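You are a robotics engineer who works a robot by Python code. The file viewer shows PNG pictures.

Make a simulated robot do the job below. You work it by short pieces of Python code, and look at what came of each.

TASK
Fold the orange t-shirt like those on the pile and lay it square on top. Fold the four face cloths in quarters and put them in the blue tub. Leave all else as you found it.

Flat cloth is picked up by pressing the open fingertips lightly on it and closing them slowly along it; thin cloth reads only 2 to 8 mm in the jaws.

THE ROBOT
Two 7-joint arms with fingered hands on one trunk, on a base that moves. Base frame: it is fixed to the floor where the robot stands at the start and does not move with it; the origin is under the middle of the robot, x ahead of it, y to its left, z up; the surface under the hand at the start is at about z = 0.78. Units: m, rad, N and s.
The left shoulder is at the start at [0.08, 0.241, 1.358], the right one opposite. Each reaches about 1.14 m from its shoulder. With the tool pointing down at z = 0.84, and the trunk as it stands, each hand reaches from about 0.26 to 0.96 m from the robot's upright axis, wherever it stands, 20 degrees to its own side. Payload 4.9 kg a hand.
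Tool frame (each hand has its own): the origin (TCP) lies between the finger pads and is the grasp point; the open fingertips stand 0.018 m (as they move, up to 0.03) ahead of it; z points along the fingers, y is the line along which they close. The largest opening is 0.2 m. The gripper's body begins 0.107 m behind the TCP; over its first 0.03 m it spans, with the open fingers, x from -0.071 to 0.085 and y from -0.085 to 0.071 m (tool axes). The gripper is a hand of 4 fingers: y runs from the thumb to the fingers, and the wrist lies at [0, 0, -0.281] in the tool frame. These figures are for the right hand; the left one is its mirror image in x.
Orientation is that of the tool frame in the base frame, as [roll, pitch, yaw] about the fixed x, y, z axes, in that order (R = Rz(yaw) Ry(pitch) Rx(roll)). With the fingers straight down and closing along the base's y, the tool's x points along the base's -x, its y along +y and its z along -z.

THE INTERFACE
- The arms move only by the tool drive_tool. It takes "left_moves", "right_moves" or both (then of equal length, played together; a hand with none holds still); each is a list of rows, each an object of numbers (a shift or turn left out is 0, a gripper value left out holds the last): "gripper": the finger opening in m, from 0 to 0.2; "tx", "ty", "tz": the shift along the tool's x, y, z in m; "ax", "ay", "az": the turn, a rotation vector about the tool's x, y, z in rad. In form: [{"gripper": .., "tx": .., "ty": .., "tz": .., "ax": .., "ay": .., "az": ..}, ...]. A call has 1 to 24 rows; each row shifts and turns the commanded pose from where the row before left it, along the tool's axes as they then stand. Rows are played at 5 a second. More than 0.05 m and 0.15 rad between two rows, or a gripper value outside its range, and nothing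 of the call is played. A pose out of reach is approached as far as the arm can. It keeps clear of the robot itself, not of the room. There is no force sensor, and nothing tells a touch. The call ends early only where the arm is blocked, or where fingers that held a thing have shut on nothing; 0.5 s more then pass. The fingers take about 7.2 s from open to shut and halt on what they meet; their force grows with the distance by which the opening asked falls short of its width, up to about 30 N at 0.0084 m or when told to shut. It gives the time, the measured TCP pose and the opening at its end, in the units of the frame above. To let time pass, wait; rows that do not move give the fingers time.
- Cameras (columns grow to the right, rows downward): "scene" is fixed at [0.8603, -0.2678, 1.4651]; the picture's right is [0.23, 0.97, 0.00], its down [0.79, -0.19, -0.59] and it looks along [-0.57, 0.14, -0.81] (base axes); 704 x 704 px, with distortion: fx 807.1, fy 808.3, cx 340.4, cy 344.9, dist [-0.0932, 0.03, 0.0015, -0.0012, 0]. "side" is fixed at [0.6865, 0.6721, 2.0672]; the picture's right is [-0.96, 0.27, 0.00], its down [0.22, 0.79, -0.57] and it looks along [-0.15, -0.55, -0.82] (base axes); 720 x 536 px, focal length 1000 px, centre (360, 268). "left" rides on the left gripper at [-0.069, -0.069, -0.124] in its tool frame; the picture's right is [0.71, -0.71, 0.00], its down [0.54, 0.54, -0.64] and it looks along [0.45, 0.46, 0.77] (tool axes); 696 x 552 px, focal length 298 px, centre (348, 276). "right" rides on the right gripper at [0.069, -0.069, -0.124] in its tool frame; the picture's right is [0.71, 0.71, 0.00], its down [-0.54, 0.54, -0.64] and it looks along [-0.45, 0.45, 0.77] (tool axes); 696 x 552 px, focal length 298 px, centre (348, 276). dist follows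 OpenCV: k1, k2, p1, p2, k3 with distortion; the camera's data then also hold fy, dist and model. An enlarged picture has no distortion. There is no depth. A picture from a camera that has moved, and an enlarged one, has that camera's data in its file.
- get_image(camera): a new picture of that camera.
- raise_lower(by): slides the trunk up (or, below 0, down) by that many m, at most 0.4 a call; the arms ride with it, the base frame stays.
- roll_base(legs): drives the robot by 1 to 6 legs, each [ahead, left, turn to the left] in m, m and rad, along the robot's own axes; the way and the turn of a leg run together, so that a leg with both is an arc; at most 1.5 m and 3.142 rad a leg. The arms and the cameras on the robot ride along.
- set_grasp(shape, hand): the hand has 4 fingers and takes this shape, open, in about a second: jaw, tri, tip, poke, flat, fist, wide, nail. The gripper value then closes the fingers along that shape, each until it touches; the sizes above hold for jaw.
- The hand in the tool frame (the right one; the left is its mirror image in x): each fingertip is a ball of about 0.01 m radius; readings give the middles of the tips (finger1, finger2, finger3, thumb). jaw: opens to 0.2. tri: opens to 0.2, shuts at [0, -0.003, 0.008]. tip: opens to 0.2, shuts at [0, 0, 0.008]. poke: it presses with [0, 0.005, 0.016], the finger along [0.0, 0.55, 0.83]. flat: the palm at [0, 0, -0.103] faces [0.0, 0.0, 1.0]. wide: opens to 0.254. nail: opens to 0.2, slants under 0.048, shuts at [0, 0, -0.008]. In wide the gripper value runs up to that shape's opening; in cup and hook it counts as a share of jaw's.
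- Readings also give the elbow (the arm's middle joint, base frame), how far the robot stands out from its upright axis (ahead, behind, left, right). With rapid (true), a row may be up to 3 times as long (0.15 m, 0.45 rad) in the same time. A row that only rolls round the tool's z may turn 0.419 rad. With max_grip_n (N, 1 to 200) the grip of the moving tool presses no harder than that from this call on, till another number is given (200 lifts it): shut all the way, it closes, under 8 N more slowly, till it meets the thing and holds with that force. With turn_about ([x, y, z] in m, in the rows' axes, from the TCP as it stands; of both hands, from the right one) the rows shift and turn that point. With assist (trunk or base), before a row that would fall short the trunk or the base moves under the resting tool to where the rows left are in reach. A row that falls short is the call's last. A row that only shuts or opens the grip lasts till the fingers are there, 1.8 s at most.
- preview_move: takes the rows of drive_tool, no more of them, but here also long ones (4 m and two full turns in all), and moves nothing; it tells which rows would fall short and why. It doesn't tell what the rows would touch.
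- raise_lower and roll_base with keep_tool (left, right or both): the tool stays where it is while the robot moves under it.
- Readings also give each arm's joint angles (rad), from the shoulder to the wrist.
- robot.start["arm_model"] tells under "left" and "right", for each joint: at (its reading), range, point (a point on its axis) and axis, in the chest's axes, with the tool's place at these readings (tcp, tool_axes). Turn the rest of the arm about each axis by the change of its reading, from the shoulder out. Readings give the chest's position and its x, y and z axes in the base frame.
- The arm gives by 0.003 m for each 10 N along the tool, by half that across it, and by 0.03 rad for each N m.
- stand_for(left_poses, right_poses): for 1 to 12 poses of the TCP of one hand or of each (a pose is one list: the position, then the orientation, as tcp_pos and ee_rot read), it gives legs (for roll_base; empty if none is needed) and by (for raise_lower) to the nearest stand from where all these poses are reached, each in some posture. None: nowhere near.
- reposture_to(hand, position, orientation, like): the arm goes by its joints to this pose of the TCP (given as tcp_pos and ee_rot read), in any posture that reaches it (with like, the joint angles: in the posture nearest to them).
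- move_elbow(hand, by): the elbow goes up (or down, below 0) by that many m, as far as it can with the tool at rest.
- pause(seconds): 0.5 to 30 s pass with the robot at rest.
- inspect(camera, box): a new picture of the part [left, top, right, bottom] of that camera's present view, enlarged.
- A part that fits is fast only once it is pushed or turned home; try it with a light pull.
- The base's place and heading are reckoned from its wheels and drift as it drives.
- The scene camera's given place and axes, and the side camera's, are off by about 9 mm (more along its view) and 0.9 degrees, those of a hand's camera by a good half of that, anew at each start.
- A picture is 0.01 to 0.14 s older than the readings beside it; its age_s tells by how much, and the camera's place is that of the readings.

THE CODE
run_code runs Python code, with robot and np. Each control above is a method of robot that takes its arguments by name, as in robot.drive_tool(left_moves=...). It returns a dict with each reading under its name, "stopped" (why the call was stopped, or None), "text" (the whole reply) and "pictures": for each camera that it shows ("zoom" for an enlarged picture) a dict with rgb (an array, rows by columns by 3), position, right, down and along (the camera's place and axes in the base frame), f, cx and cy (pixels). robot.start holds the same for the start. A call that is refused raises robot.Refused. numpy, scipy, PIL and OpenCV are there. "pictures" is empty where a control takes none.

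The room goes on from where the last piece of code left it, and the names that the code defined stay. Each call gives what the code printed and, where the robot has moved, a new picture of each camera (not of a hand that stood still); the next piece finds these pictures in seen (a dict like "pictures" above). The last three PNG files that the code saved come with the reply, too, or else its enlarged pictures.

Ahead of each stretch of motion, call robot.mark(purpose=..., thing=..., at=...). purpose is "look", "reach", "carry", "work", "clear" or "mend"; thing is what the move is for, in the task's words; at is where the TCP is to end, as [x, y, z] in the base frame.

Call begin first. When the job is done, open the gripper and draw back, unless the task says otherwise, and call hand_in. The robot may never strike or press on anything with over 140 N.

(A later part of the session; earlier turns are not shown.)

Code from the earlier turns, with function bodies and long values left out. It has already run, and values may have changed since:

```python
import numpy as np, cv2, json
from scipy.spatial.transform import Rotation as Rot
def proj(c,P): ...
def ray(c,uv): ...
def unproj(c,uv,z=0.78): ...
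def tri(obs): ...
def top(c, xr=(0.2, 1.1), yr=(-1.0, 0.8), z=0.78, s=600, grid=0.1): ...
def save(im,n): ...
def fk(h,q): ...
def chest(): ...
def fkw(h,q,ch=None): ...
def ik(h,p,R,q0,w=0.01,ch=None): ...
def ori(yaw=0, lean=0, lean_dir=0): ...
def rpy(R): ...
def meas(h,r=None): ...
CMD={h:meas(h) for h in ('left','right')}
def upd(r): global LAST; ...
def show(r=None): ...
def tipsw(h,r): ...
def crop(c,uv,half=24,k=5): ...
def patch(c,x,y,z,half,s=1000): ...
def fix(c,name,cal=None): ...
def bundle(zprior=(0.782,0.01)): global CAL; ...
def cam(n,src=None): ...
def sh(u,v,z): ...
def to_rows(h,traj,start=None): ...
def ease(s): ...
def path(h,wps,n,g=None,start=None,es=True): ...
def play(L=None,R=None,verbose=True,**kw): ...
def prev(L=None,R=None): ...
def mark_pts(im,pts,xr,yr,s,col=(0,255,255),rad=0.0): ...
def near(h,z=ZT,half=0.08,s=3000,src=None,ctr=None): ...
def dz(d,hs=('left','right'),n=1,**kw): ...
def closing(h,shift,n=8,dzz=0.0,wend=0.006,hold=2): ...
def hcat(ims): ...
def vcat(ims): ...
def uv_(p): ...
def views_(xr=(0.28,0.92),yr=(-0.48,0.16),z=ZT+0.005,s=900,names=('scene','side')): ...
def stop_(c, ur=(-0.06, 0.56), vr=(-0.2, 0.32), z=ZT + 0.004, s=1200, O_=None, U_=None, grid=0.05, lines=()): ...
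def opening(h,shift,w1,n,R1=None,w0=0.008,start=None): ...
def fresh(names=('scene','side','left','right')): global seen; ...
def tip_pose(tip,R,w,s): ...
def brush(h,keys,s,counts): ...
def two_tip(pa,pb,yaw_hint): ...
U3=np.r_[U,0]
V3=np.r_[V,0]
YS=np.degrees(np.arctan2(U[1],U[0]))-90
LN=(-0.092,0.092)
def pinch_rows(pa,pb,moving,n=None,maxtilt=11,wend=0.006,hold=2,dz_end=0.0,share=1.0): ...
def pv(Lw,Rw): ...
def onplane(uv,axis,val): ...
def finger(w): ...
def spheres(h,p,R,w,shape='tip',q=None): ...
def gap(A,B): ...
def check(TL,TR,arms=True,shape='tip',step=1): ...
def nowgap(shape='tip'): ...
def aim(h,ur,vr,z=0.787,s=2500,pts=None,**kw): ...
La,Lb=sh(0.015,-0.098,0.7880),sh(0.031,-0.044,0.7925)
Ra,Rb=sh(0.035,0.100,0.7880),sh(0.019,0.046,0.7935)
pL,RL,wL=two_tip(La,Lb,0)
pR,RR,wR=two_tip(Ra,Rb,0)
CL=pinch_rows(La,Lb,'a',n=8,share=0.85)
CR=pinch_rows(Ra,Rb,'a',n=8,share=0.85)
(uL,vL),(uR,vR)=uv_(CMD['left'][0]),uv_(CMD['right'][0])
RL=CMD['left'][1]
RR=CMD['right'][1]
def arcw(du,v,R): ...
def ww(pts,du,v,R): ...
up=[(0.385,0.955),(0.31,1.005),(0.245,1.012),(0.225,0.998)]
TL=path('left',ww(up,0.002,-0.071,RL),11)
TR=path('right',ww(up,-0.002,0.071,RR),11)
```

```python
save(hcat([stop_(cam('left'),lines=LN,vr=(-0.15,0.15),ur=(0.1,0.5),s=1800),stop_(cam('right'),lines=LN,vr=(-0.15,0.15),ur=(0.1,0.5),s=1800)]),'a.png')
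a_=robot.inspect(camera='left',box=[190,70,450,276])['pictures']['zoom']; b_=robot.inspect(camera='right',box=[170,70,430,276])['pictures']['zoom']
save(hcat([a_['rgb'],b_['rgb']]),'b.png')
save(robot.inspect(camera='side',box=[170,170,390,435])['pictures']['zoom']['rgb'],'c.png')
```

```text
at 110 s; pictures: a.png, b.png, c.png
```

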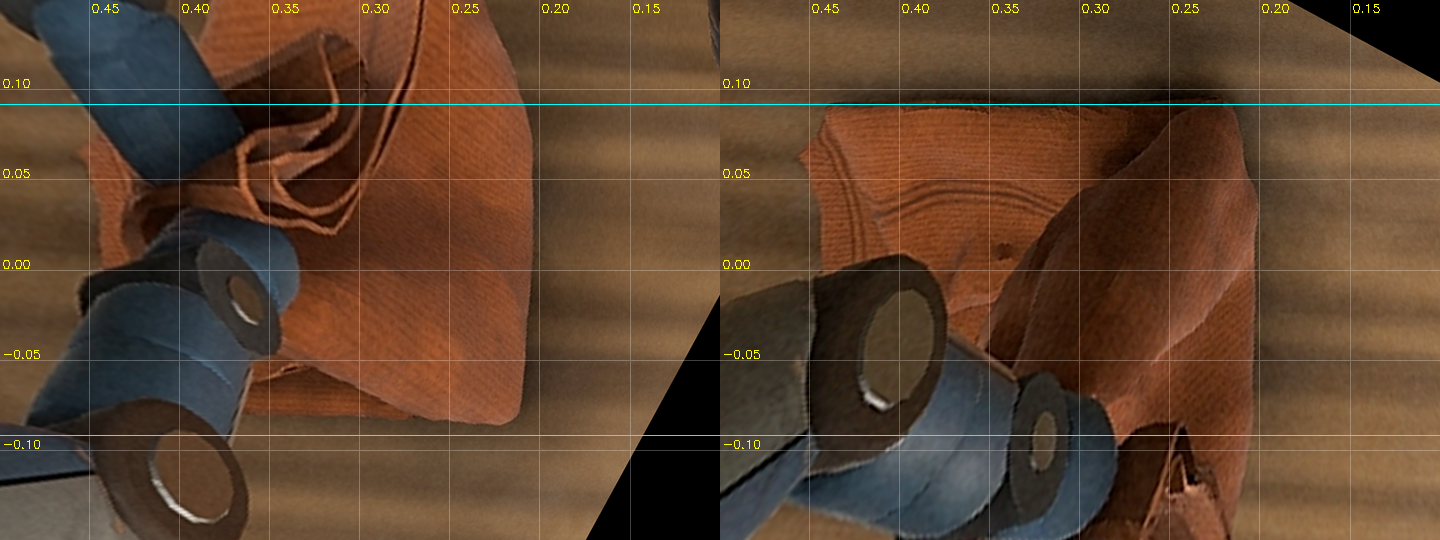

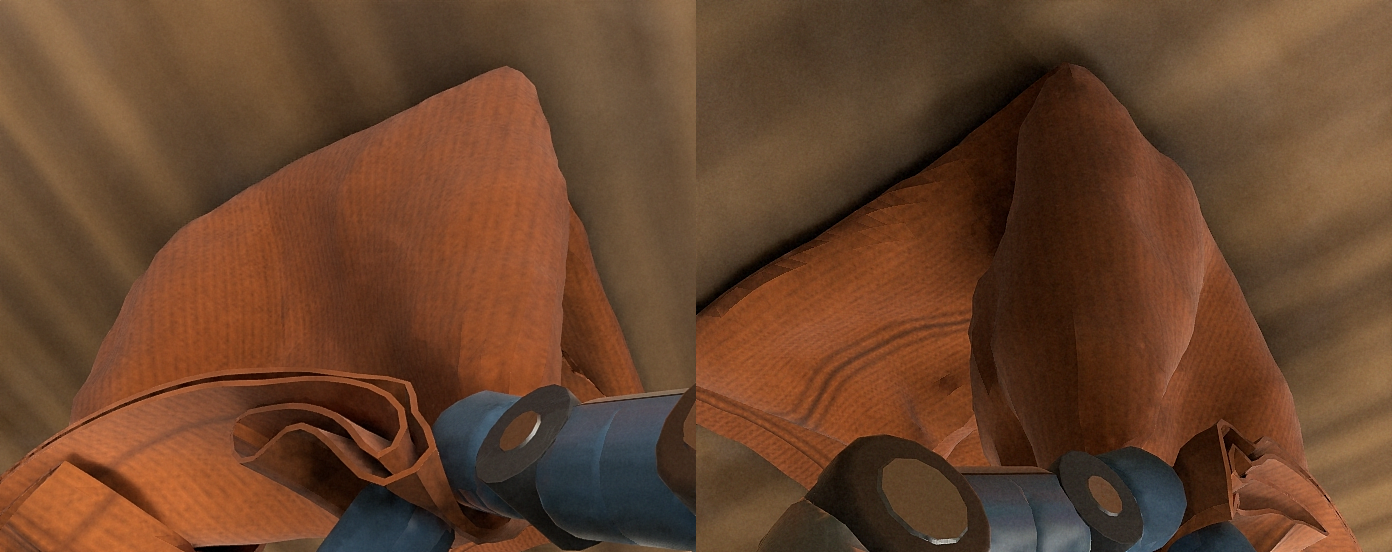

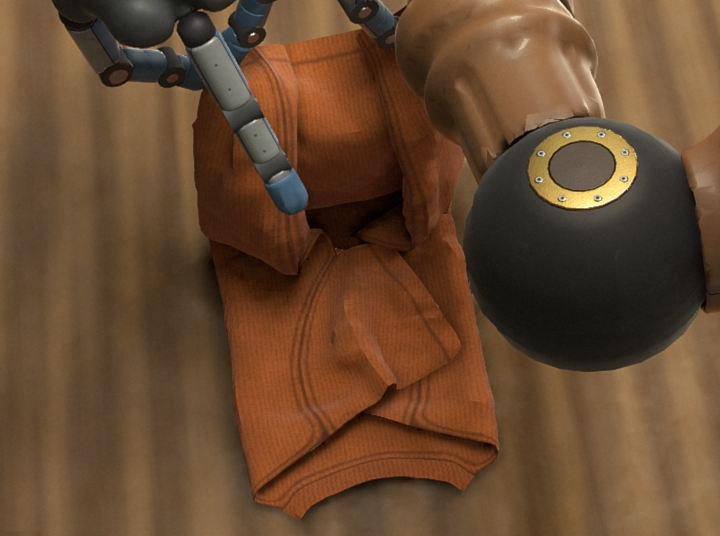

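```python
dn=[(0.285,0.998),(0.333,0.969),(0.376,0.917),(0.396,0.872),(0.407,0.838)]
TL=path('left',ww(dn,0.002,-0.069,RL),13); TR=path('right',ww(dn,-0.002,0.074,RR),13)
robot.mark(purpose='work',thing='orange t-shirt',at=sh(0.409,-0.069,0.838).tolist())
r=play(TL,TR)
fresh()
save(vcat([hcat([stop_(cam(n),lines=LN,vr=(-0.15,0.15),ur=(0.15,0.55),s=1600,z=0.795) for n in ns]) for ns in (('scene','side'),('left','right'))]),'a.png')
```

```text
t 114.1 stopped None
left [ 0.5353 -0.0009  0.837 ] err [ 1.2 -0.8 -1. ] rot [ 0.2 -0.2 -0.2] grip 0.0167 q [0.408, 1.368, -2.009, 2.0, 1.014, -1.337, 1.962]
right [ 0.6761 -0.0114  0.8393] err [-0.4  1.7  1.3] rot [ 0.1  0.2 -0.1] grip 0.017 q [0.284, 1.367, -1.864, 1.318, 1.587, -1.368, -2.318]
left tips [[-0.1151, 0.0, 0.0061], [-0.0002, 0.0072, 0.0024], [0.1161, -0.0002, 0.0069], [-0.0005, -0.0129, 0.0054]]
right tips [[0.1146, 0.0002, 0.0059], [0.0003, 0.0077, 0.0023], [-0.1233, 0.0001, 0.003], [0.0001, -0.0118, 0.0052]]
at 114 s; pictures: scene, right, left, side, a.png
```

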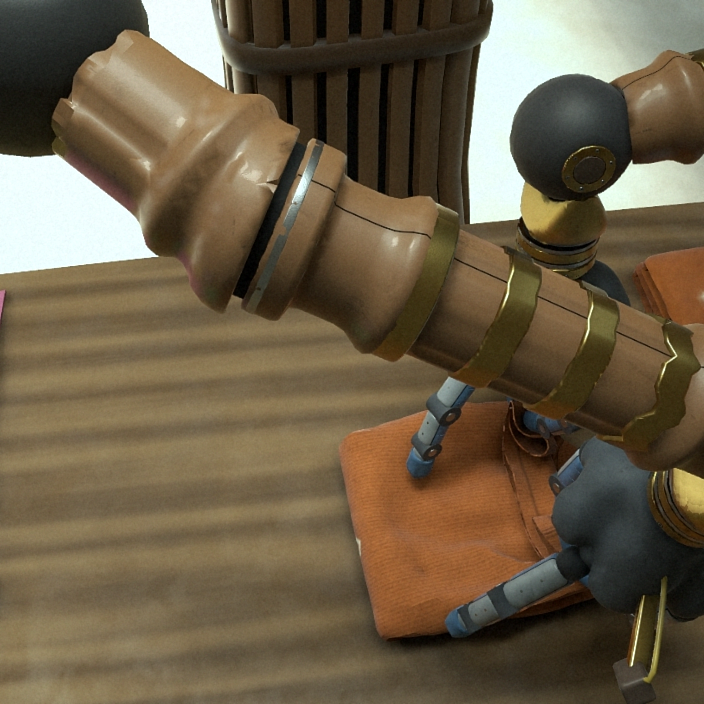

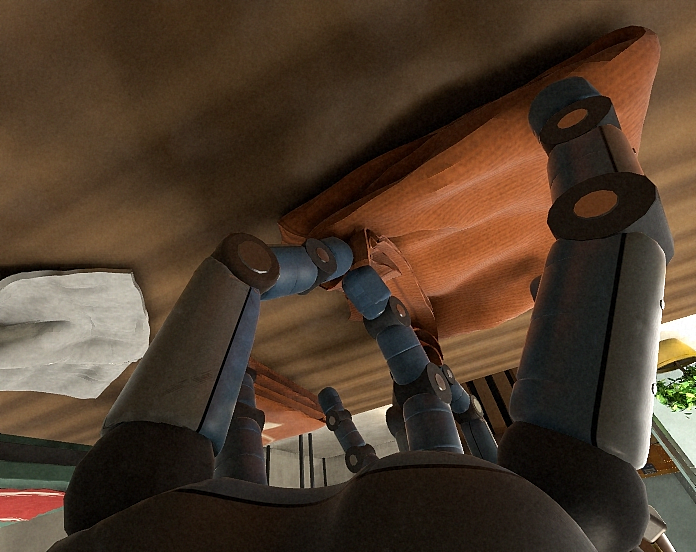

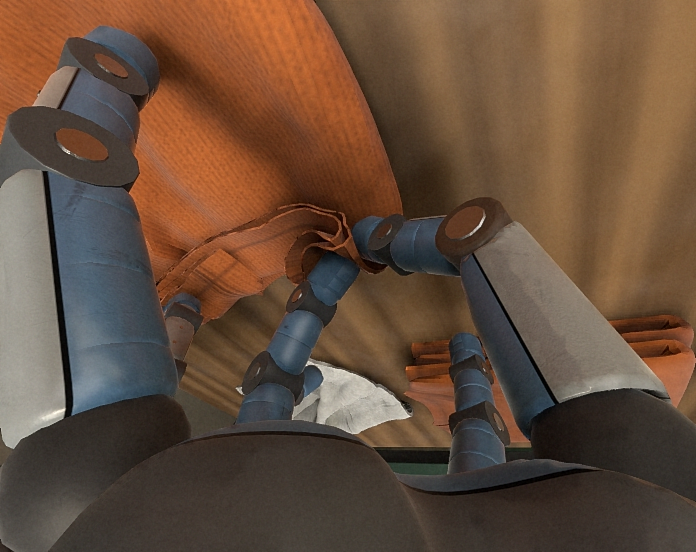

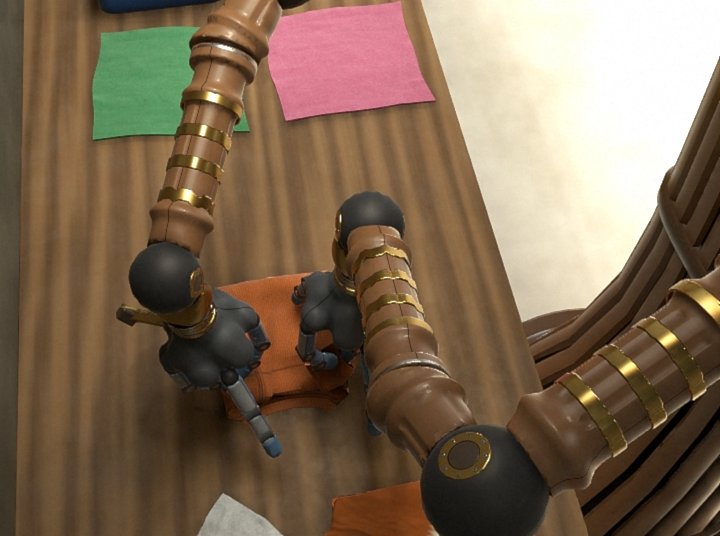

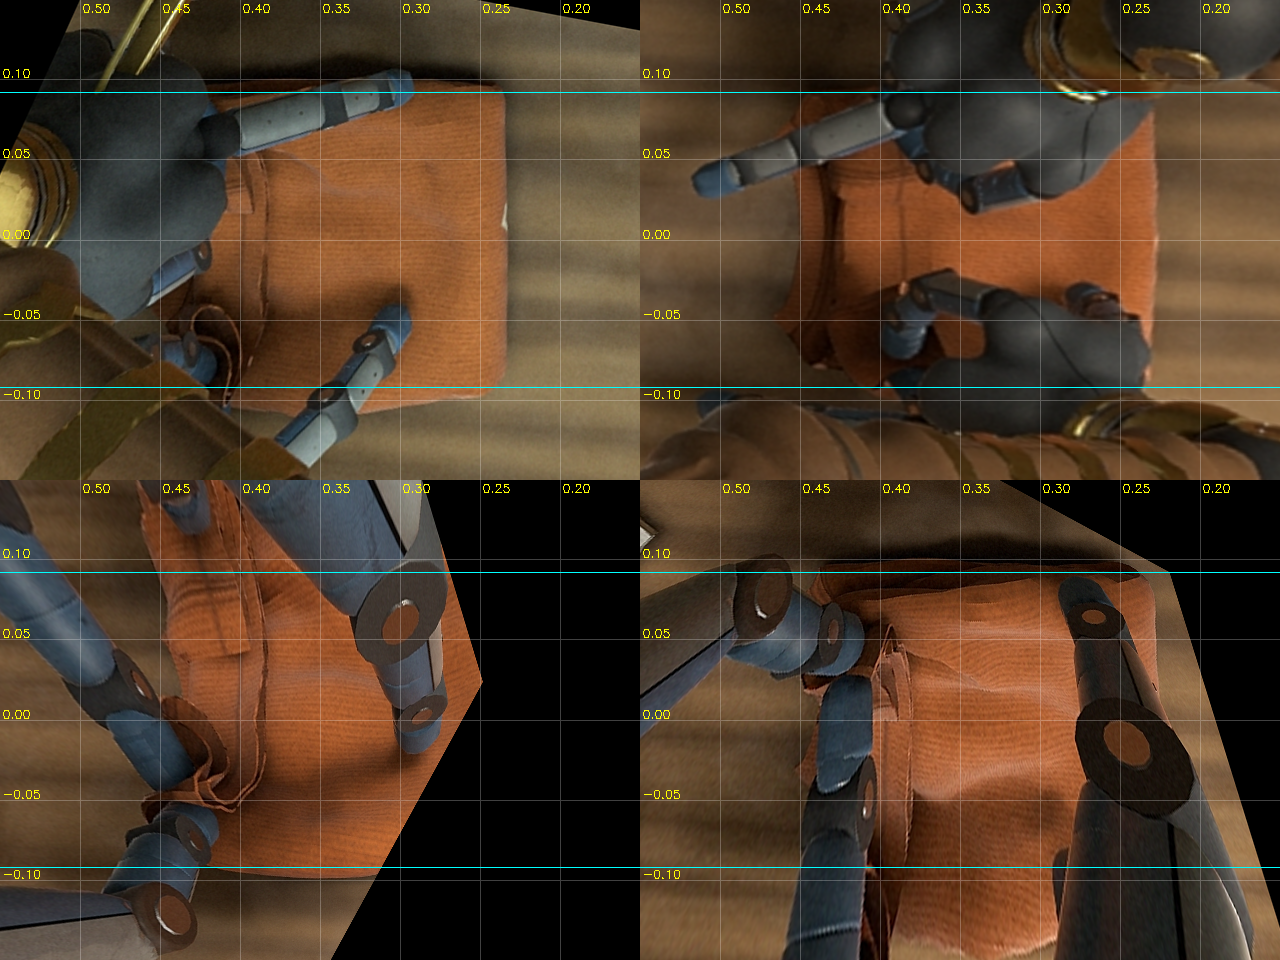

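```python
TL=opening('left',-V3*0.008+U3*0.004,0.032,6); TR=opening('right',V3*0.008+U3*0.004,0.032,6)
TL+=path('left',[(TL[-1][0]+[0,0,0.045]+U3*0.004-V3*0.004,RL)],6,start=TL[-1][:2]); TR+=path('right',[(TR[-1][0]+[0,0,0.045]+U3*0.004+V3*0.004,RR)],6,start=TR[-1][:2])
check(TL,TR,arms=False)
robot.mark(purpose='clear',thing='orange t-shirt',at=TL[-1][0].tolist())
r=play(TL,TR)
def quad(ur,vr,z,s=1600,**kw):
    fresh(); return vcat([hcat([stop_(cam(n),vr=vr,ur=ur,s=s,z=z,**kw) for n in ns]) for ns in (('scene','side'),('left','right'))])
save(quad((0.15,0.55),(-0.15,0.15),0.80,lines=LN),'a.png')
```

```text
gaps mm [38, 38, 38, 39, 39, 40, 40, 42, 43, 45, 46, 47] q {'left': array([ 0.408,  1.368, -2.009,  2.   ,  1.014, -1.337,  1.962]), 'right': array([ 0.284,  1.367, -1.864,  1.318,  1.587, -1.368, -2.318])}
t 117.5 stopped None
left [0.5235 0.0082 0.8823] err [ 0.9 -0.4 -0.7] rot [ 0.2 -0.2 -0.2] grip 0.0319 q [0.442, 1.419, -1.96, 2.093, 1.065, -1.388, 1.983]
right [ 0.688  -0.0045  0.8836] err [-1.   1.4  0.6] rot [ 0.1  0.2 -0.1] grip 0.0316 q [0.274, 1.417, -1.827, 1.318, 1.628, -1.414, -2.321]
left tips [[-0.146, -0.0001, -0.013], [0.0001, 0.0256, 0.0083], [0.1461, 0.0003, -0.0127], [0.0007, -0.0259, 0.0081]]
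right tips [[0.1461, 0.0005, -0.0128], [-0.0002, 0.0261, 0.0077], [-0.146, -0.0003, -0.0122], [0.0, -0.025, 0.0087]]
at 118 s; pictures: scene, right, left, side, a.png
```

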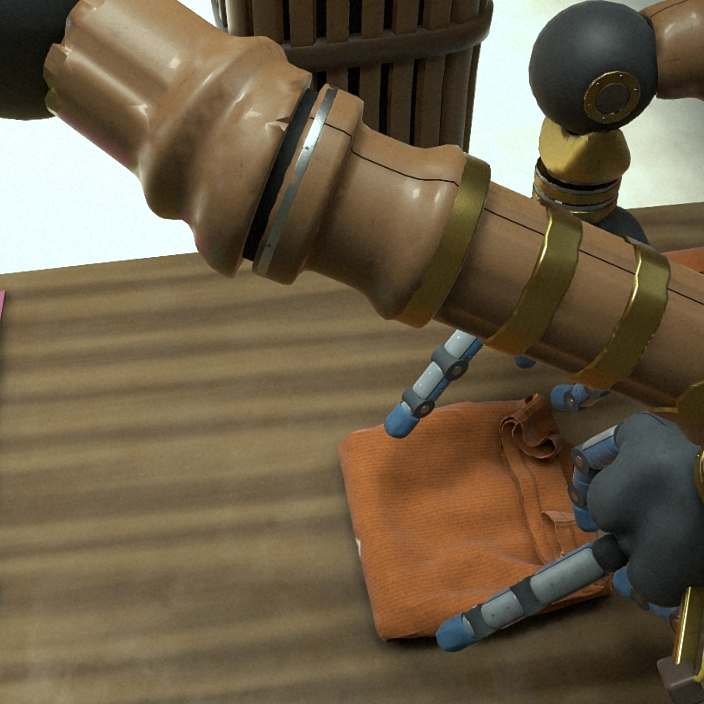

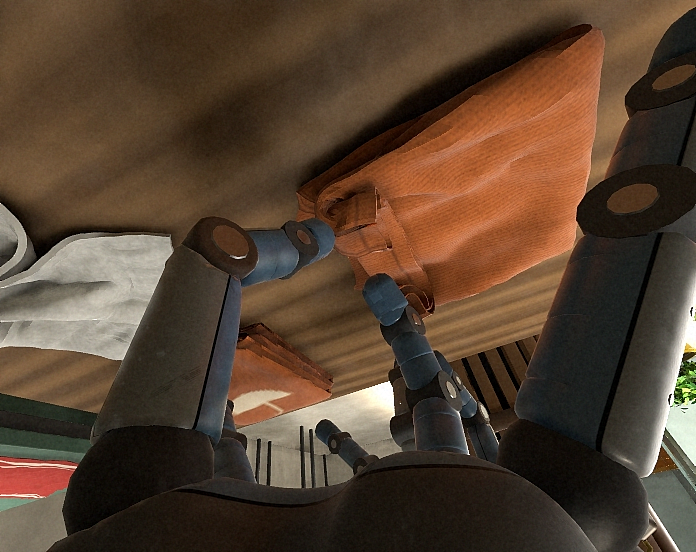

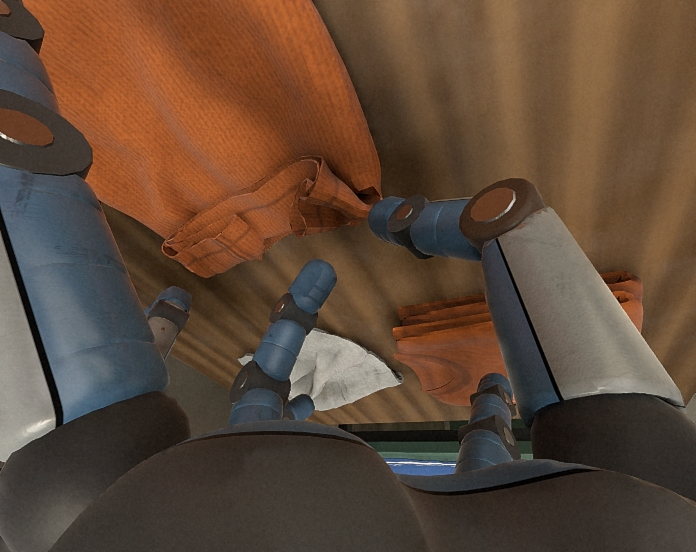

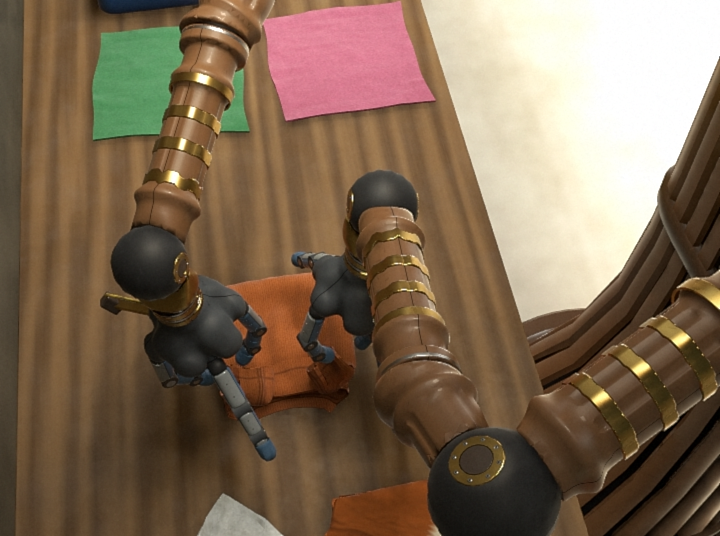

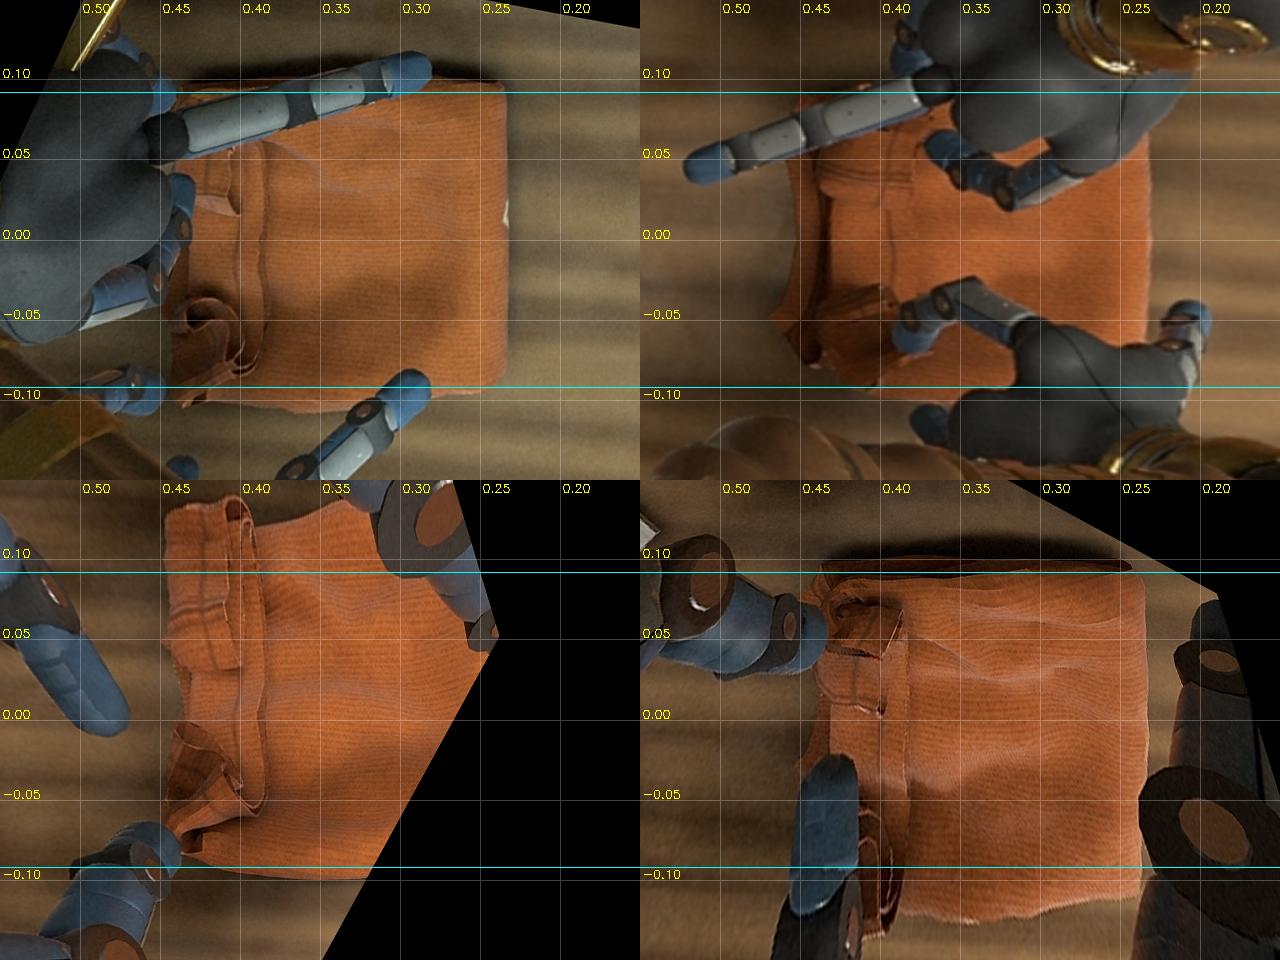

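```python
a_=robot.inspect(camera='left',box=[140,110,400,316])['pictures']['zoom']; b_=robot.inspect(camera='right',box=[270,150,490,325])['pictures']['zoom']; c_=robot.inspect(camera='scene',box=[440,380,630,620])['pictures']['zoom']
```

```text
at 118 s; pictures: 157_zoom.png, 158_zoom.png, 159_zoom.png
```

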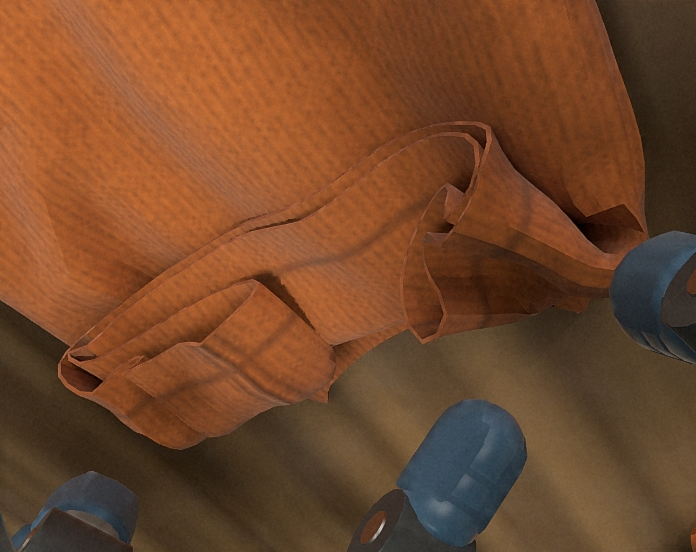

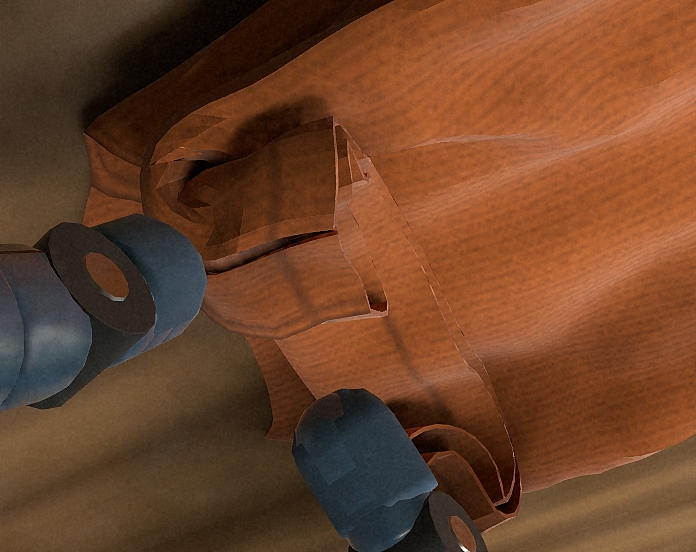

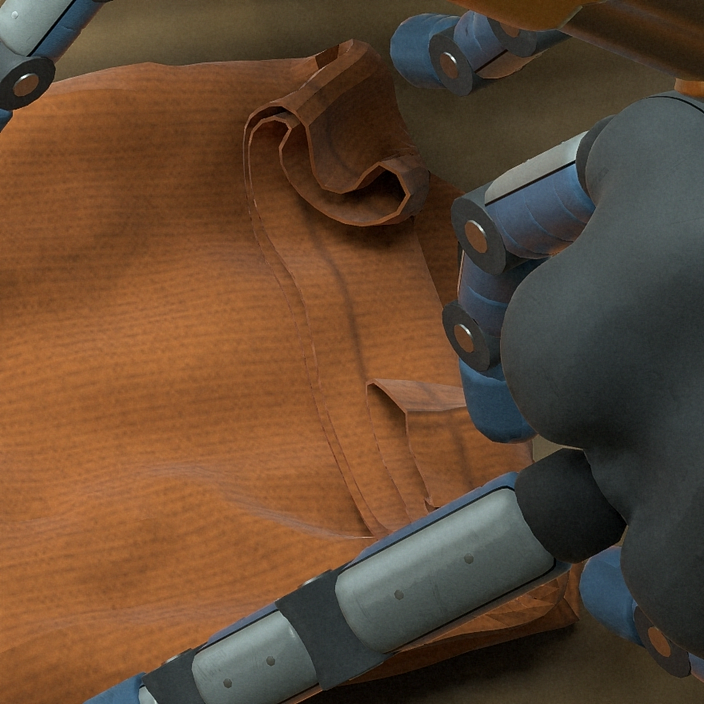

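```python
A_,B_,C_=fix(a_,'left'),fix(b_,'right'),fix(c_,'scene')
def t3(*obs):
    p,e=tri(obs); print(np.r_[uv_(p),p[2]].round(4),e); return p
t3((A_,(254,280)),(B_,(386,312)),(C_,(370,381)))
t3((A_,(62,372)),(B_,(335,120)))
t3((A_,(487,128)),(B_,(519,510)),(C_,(262,108)))
t3((A_,(425,342)),(C_,(413,170)))
t3((A_,(270,215)),(B_,(440,295)),(C_,(312,385)))
```

```text
[0.3949 0.0203 0.8165] [array([1.9, 6.1]), array([ 1. , -6.2]), array([-3.1, -3.6])]
[0.3851 0.0893 0.8316] [array([-5.2, -4.7]), array([-7.9,  6.5])]
[ 0.3858 -0.0709  0.8307] [array([ 4.9, 25.9]), array([  5.3, -13.8]), array([-6.9, -8.5])]
[ 0.4198 -0.0318  0.8416] [array([4.1, 7. ]), array([-6.2,  3. ])]
[0.3822 0.0103 0.8058] [array([-6.9,  3.1]), array([ -7.1, -13.4]), array([ -2.7, -16.2])]
at 118 s; pictures: none, as the robot has not moved
```

```python
Rp=Rot.from_rotvec(V3*np.radians(3.5)).as_matrix()
print((Rp@U3)[2])
RL2=Rp@RL; RR2=Rp@RR
def sweep(v,R,h,du):
    T=path(h,[(sh(0.375+du,v*1.1,0.872),R),(sh(0.353+du,v,0.845),R),(sh(0.355+du,v,0.820),R)],9,0.016)
    T+=path(h,[(sh(0.40+du,v,0.818),R),(sh(0.435+du,v,0.816),R),(sh(0.468+du,v*1.08,0.813),R)],11,start=T[-1][:2],es=False)
    T+=path(h,[(sh(0.476+du,v*1.15,0.835),R),(sh(0.470+du,v*1.5,0.885),R)],4,start=T[-1][:2])
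    return T
TL=sweep(-0.060,RL2,'left',-0.002); TR=sweep(0.066,RR2,'right',0.0)
check(TL,TR,arms=False)
for h,T in (('left',TL),('right',TR)):
    p,R,_=T[19]; print(h,[ (p+R@np.array([s*0.146,0,-0.013])).round(3) for s in (1,-1)])
robot.mark(purpose='work',thing='orange t-shirt',at=TL[19][0].tolist())
r=play(TL,TR)
save(quad((0.15,0.55),(-0.15,0.15),0.80,lines=LN),'a.png')
```

```text
0.06104853953485685
gaps mm [44, 40, 35, 28, 22, 17, 16, 16, 16, 16, 16, 16, 16, 16, 16, 16, 16, 18, 21, 24, 29, 40, 58, 74] q {'left': array([ 0.442,  1.419, -1.96 ,  2.093,  1.065, -1.388,  1.983]), 'right': array([ 0.274,  1.417, -1.827,  1.318,  1.628, -1.414, -2.321])}
left [array([0.507, 0.197, 0.834]), array([ 0.572, -0.087,  0.817])]
right [array([ 0.713, -0.092,  0.817]), array([0.647, 0.192, 0.834])]
t 122.8 stopped None
left [0.5175 0.059  0.8851] err [ 0.7 -1.1  0.1] rot [ 0.  -0.4 -0.2] grip 0.0161 q [0.506, 1.466, -2.009, 2.157, 1.063, -1.403, 1.983]
right [0.7051 0.052  0.8854] err [-0.4  1.8  0.4] rot [ 0.1  0.  -0.1] grip 0.0158 q [0.18, 1.386, -1.766, 1.196, 1.635, -1.398, -2.36]
left tips [[-0.1463, 0.0003, -0.0143], [0.0005, 0.0181, 0.0082], [0.1461, 0.0003, -0.0127], [0.0007, -0.0178, 0.008]]
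right tips [[0.1431, 0.0, -0.01], [-0.0004, 0.0179, 0.0085], [-0.1428, 0.0002, -0.0108], [0.0002, -0.0175, 0.008]]
at 123 s; pictures: scene, right, left, side, a.png
```

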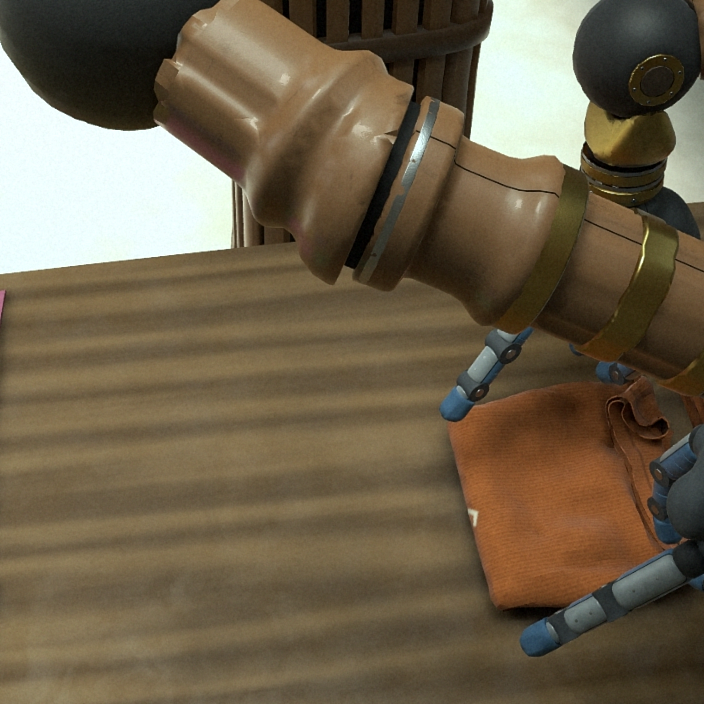

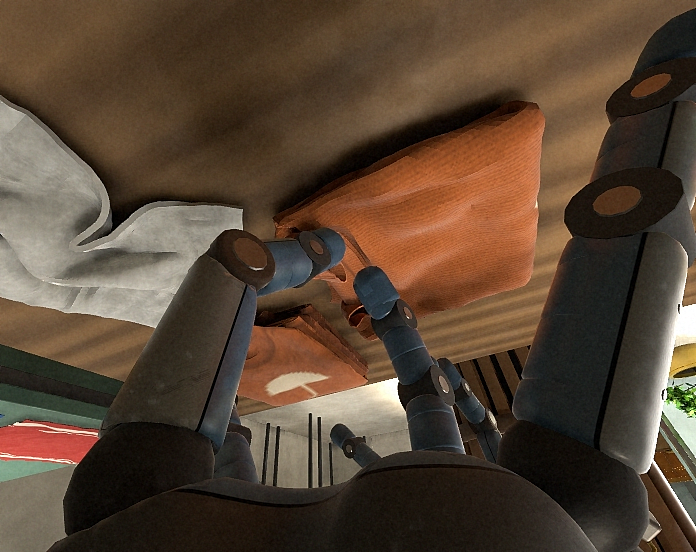

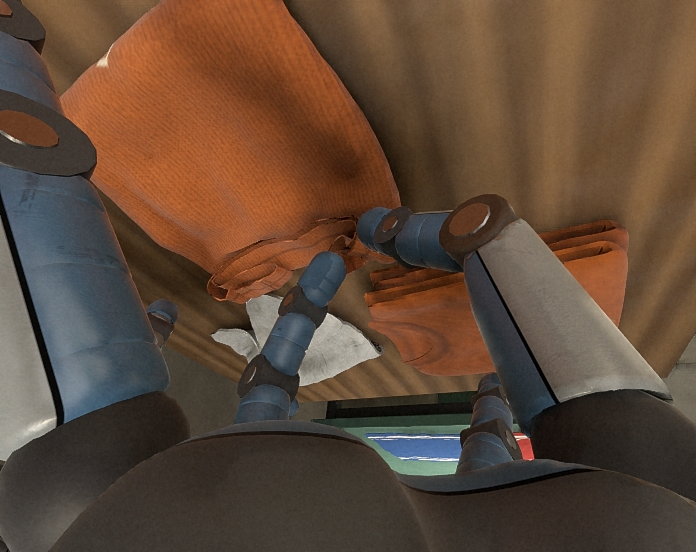

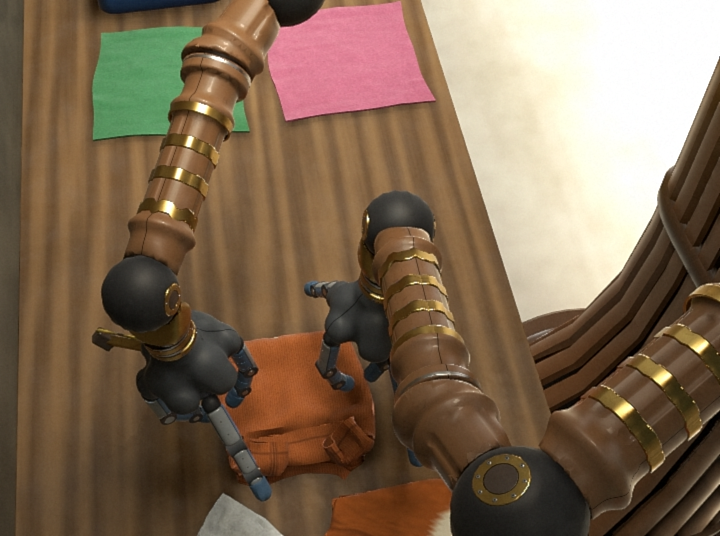

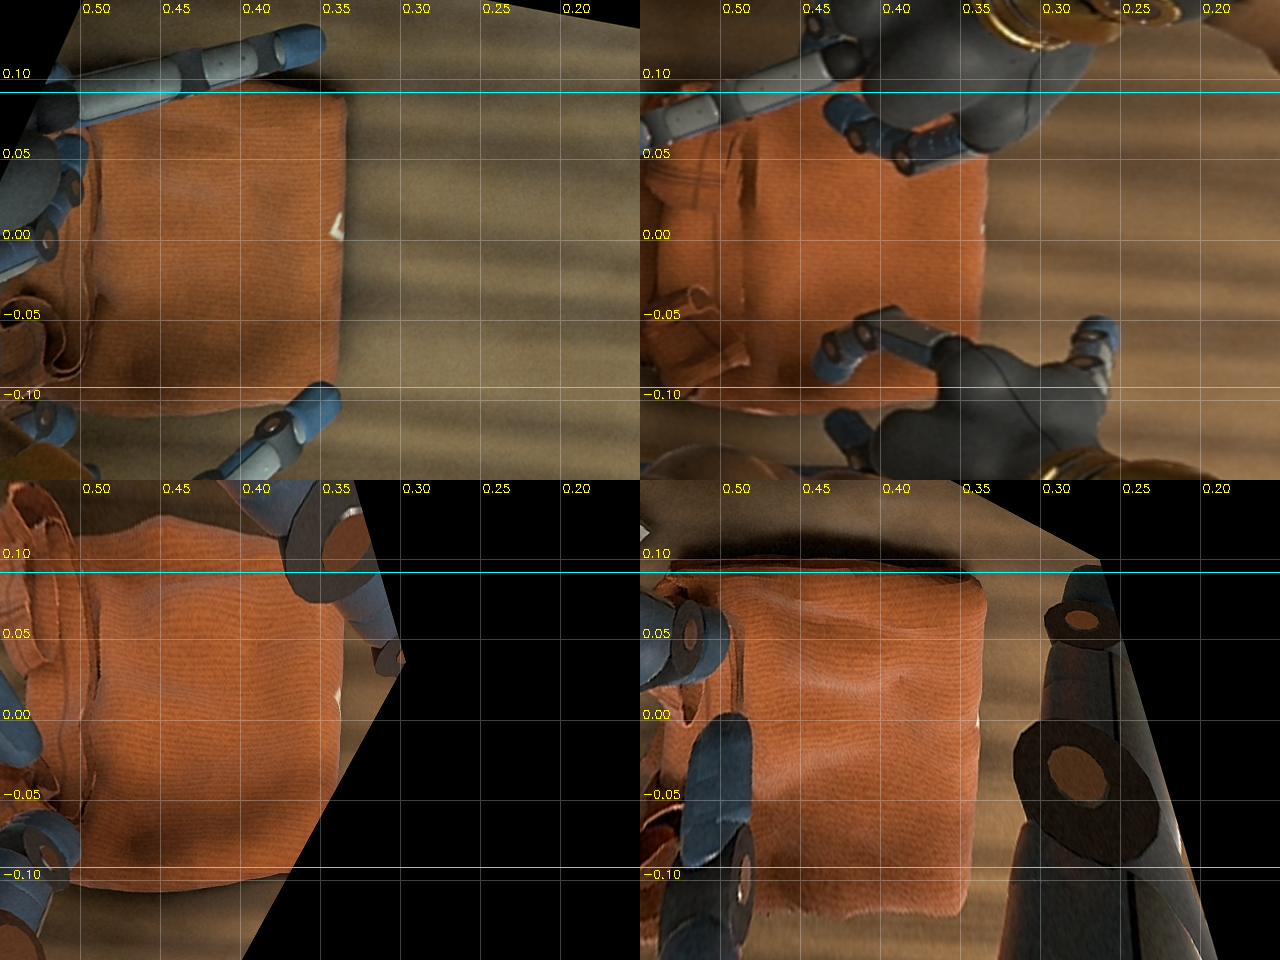

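```python
Rs=ori(YS)
TL=path('left',[(np.array([0.48,0.16,0.93]),ori(YS-85)),(np.array([0.48,0.40,0.98]),ori(YS-100)),(np.array([0.38,0.64,1.02]),ori(YS-120))],24)
TR=path('right',[(sh(0.46,0.10,0.89),ori(YS+90))],7); TR+=path('right',[(sh(0.45,0.03,0.875),ori(YS+25)),(sh(0.449,0.0,0.83),Rs)],17,0.012,start=TR[-1][:2])
TR=path('right',[(sh(0.46,0.095,0.89),ori(YS+80)),(sh(0.45,0.03,0.875),ori(YS+25)),(sh(0.449,0.0,0.835),Rs)],24,0.012)
check(TL,TR,step=2); prev(TL,TR)
robot.mark(purpose='mend',thing='orange t-shirt',at=sh(0.449,0.0,0.81).tolist())
r=play(TL,TR)
save(quad((0.28,0.68),(-0.15,0.15),0.80,lines=LN),'a.png')
```

```text
gaps mm [81, 100, 115, 132, 159, 186, 222, 270, 330, 352, 352, 352, 352] q {'left': array([ 1.8413,  1.8633, -1.9147,  2.1027,  1.6626, -1.1315, -0.3959]), 'right': array([ 0.3552,  1.2888, -1.8419,  1.6693,  1.2543, -1.3383, -0.1182])}
every row is in reach
left fingertips at the last pose, as now bent (base frame): [[0.301, 0.518, 1.033], [0.397, 0.629, 1.012], [0.463, 0.76, 1.033], [0.367, 0.649, 1.012]]
right fingertips at the last pose, as now bent (base frame): [[0.461, 0.046, 0.847], [0.606, 0.054, 0.827], [0.747, 0.028, 0.846], [0.603, 0.02, 0.827]]
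t 128.8 stopped None
left [0.3822 0.639  1.02  ] err [ 2.2 -1.   0. ] rot [-0.2 -0.1 -0.1] grip 0.0161 q [1.827, 1.892, -1.941, 2.1, 1.686, -1.094, -0.405]
right [0.6046 0.0364 0.8354] err [-0.8  0.9  0.4] rot [0.  0.1 0.2] grip 0.0118 q [0.339, 1.333, -1.885, 1.67, 1.293, -1.29, -0.103]
left tips [[-0.1463, 0.0003, -0.0143], [0.0005, 0.0181, 0.0082], [0.1461, 0.0003, -0.0127], [0.0007, -0.0178, 0.008]]
right tips [[0.1469, -0.0004, -0.0133], [-0.0002, 0.0159, 0.0086], [-0.1458, -0.0001, -0.0135], [0.0, -0.0159, 0.0086]]
at 129 s; pictures: scene, right, left, side, a.png
```

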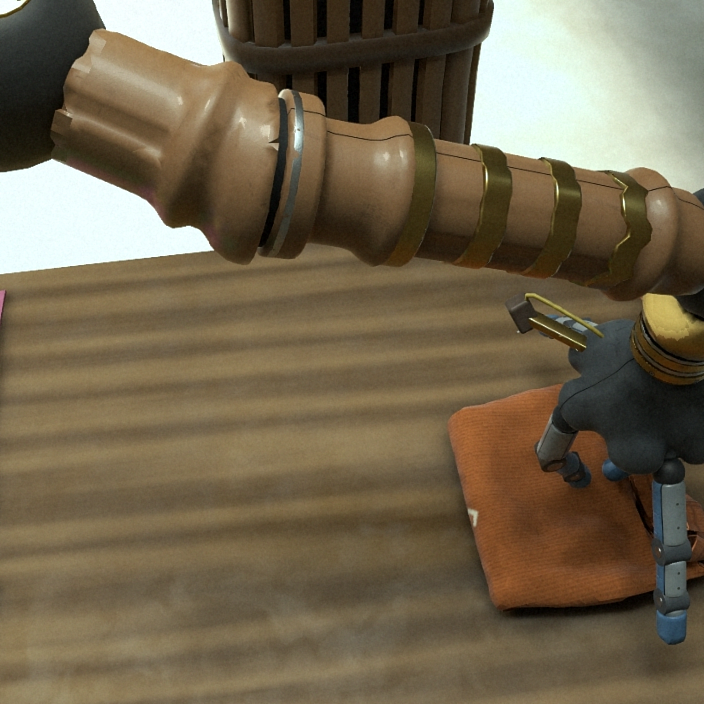

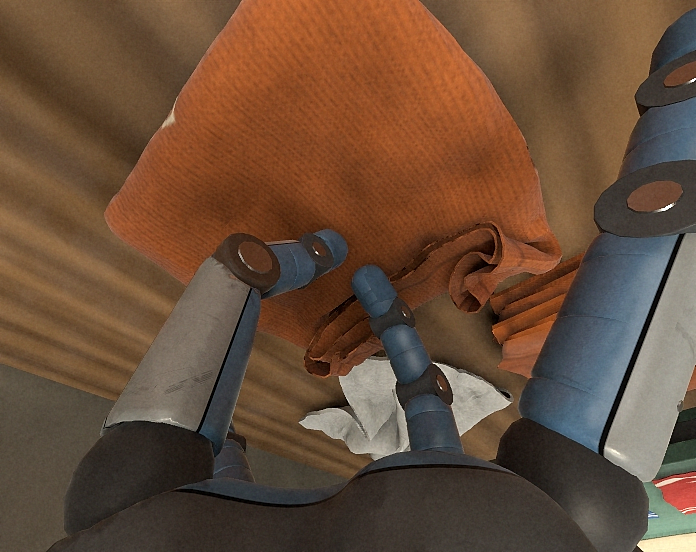

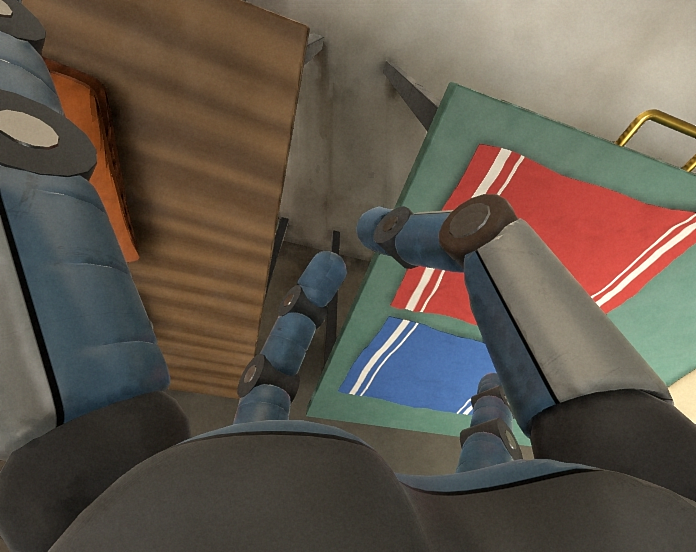

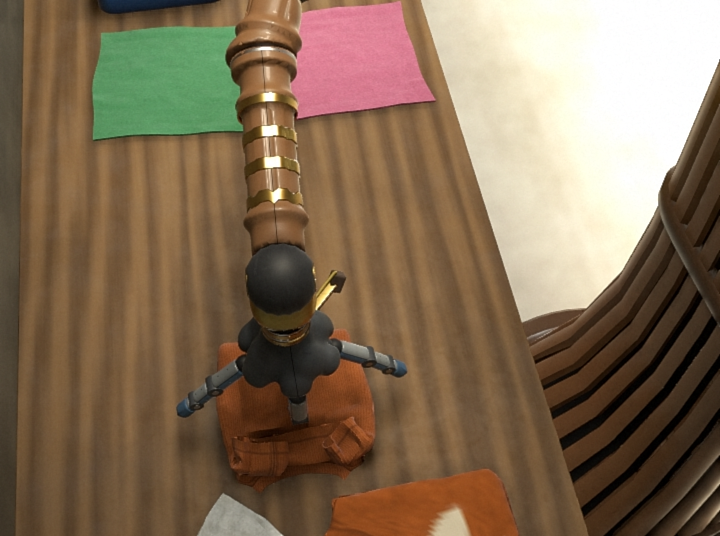

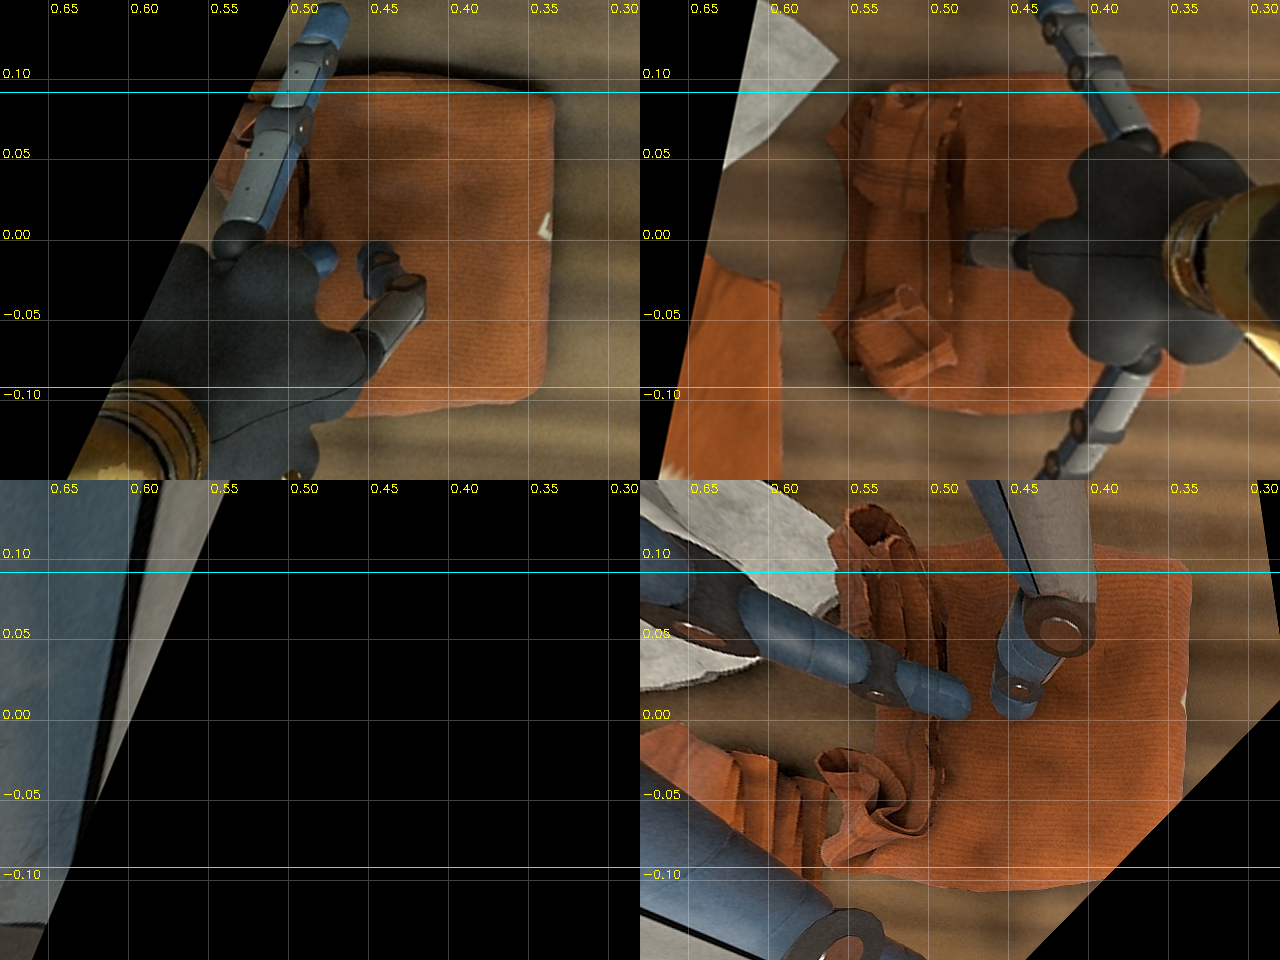

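```python
P6=dict(seen)
r=play(None,path('right',[(sh(0.449,0.0,0.808),Rs)],5))
TR=path('right',[(sh(0.329,0.0,0.808),Rs)],10)
robot.mark(purpose='mend',thing='orange t-shirt',at=TR[-1][0].tolist())
r=play(None,TR)
save(quad((0.16,0.56),(-0.15,0.15),0.80,lines=LN),'a.png')
```

```text
t 130.1 stopped None
left [0.3822 0.6391 1.02  ] err [ 2.2 -0.9  0. ] rot [-0.2 -0.1 -0.2] grip 0.0161 q [1.827, 1.892, -1.941, 2.1, 1.684, -1.094, -0.407]
right [0.6048 0.0367 0.8088] err [-0.6  1.2  0.8] rot [0.  0.1 0.2] grip 0.0118 q [0.33, 1.297, -1.902, 1.632, 1.264, -1.269, -0.115]
right tips [[0.1469, -0.0004, -0.0133], [-0.0002, 0.0159, 0.0086], [-0.1458, -0.0001, -0.0135], [0.0, -0.0159, 0.0086]]
t 132.7 stopped None
left [0.3822 0.6391 1.02  ] err [ 2.2 -0.9  0. ] rot [-0.2 -0.1 -0.1] grip 0.0161 q [1.826, 1.89, -1.943, 2.098, 1.682, -1.093, -0.405]
right [ 0.5971 -0.0836  0.8087] err [-0.8  0.7  0.7] rot [0.1 0.1 0.2] grip 0.0118 q [0.588, 1.333, -1.983, 1.792, 1.23, -1.234, -0.199]
right tips [[0.1469, -0.0004, -0.0133], [-0.0002, 0.0159, 0.0086], [-0.1458, -0.0001, -0.0135], [0.0, -0.0159, 0.0086]]
at 133 s; pictures: scene, right, side, a.png
```

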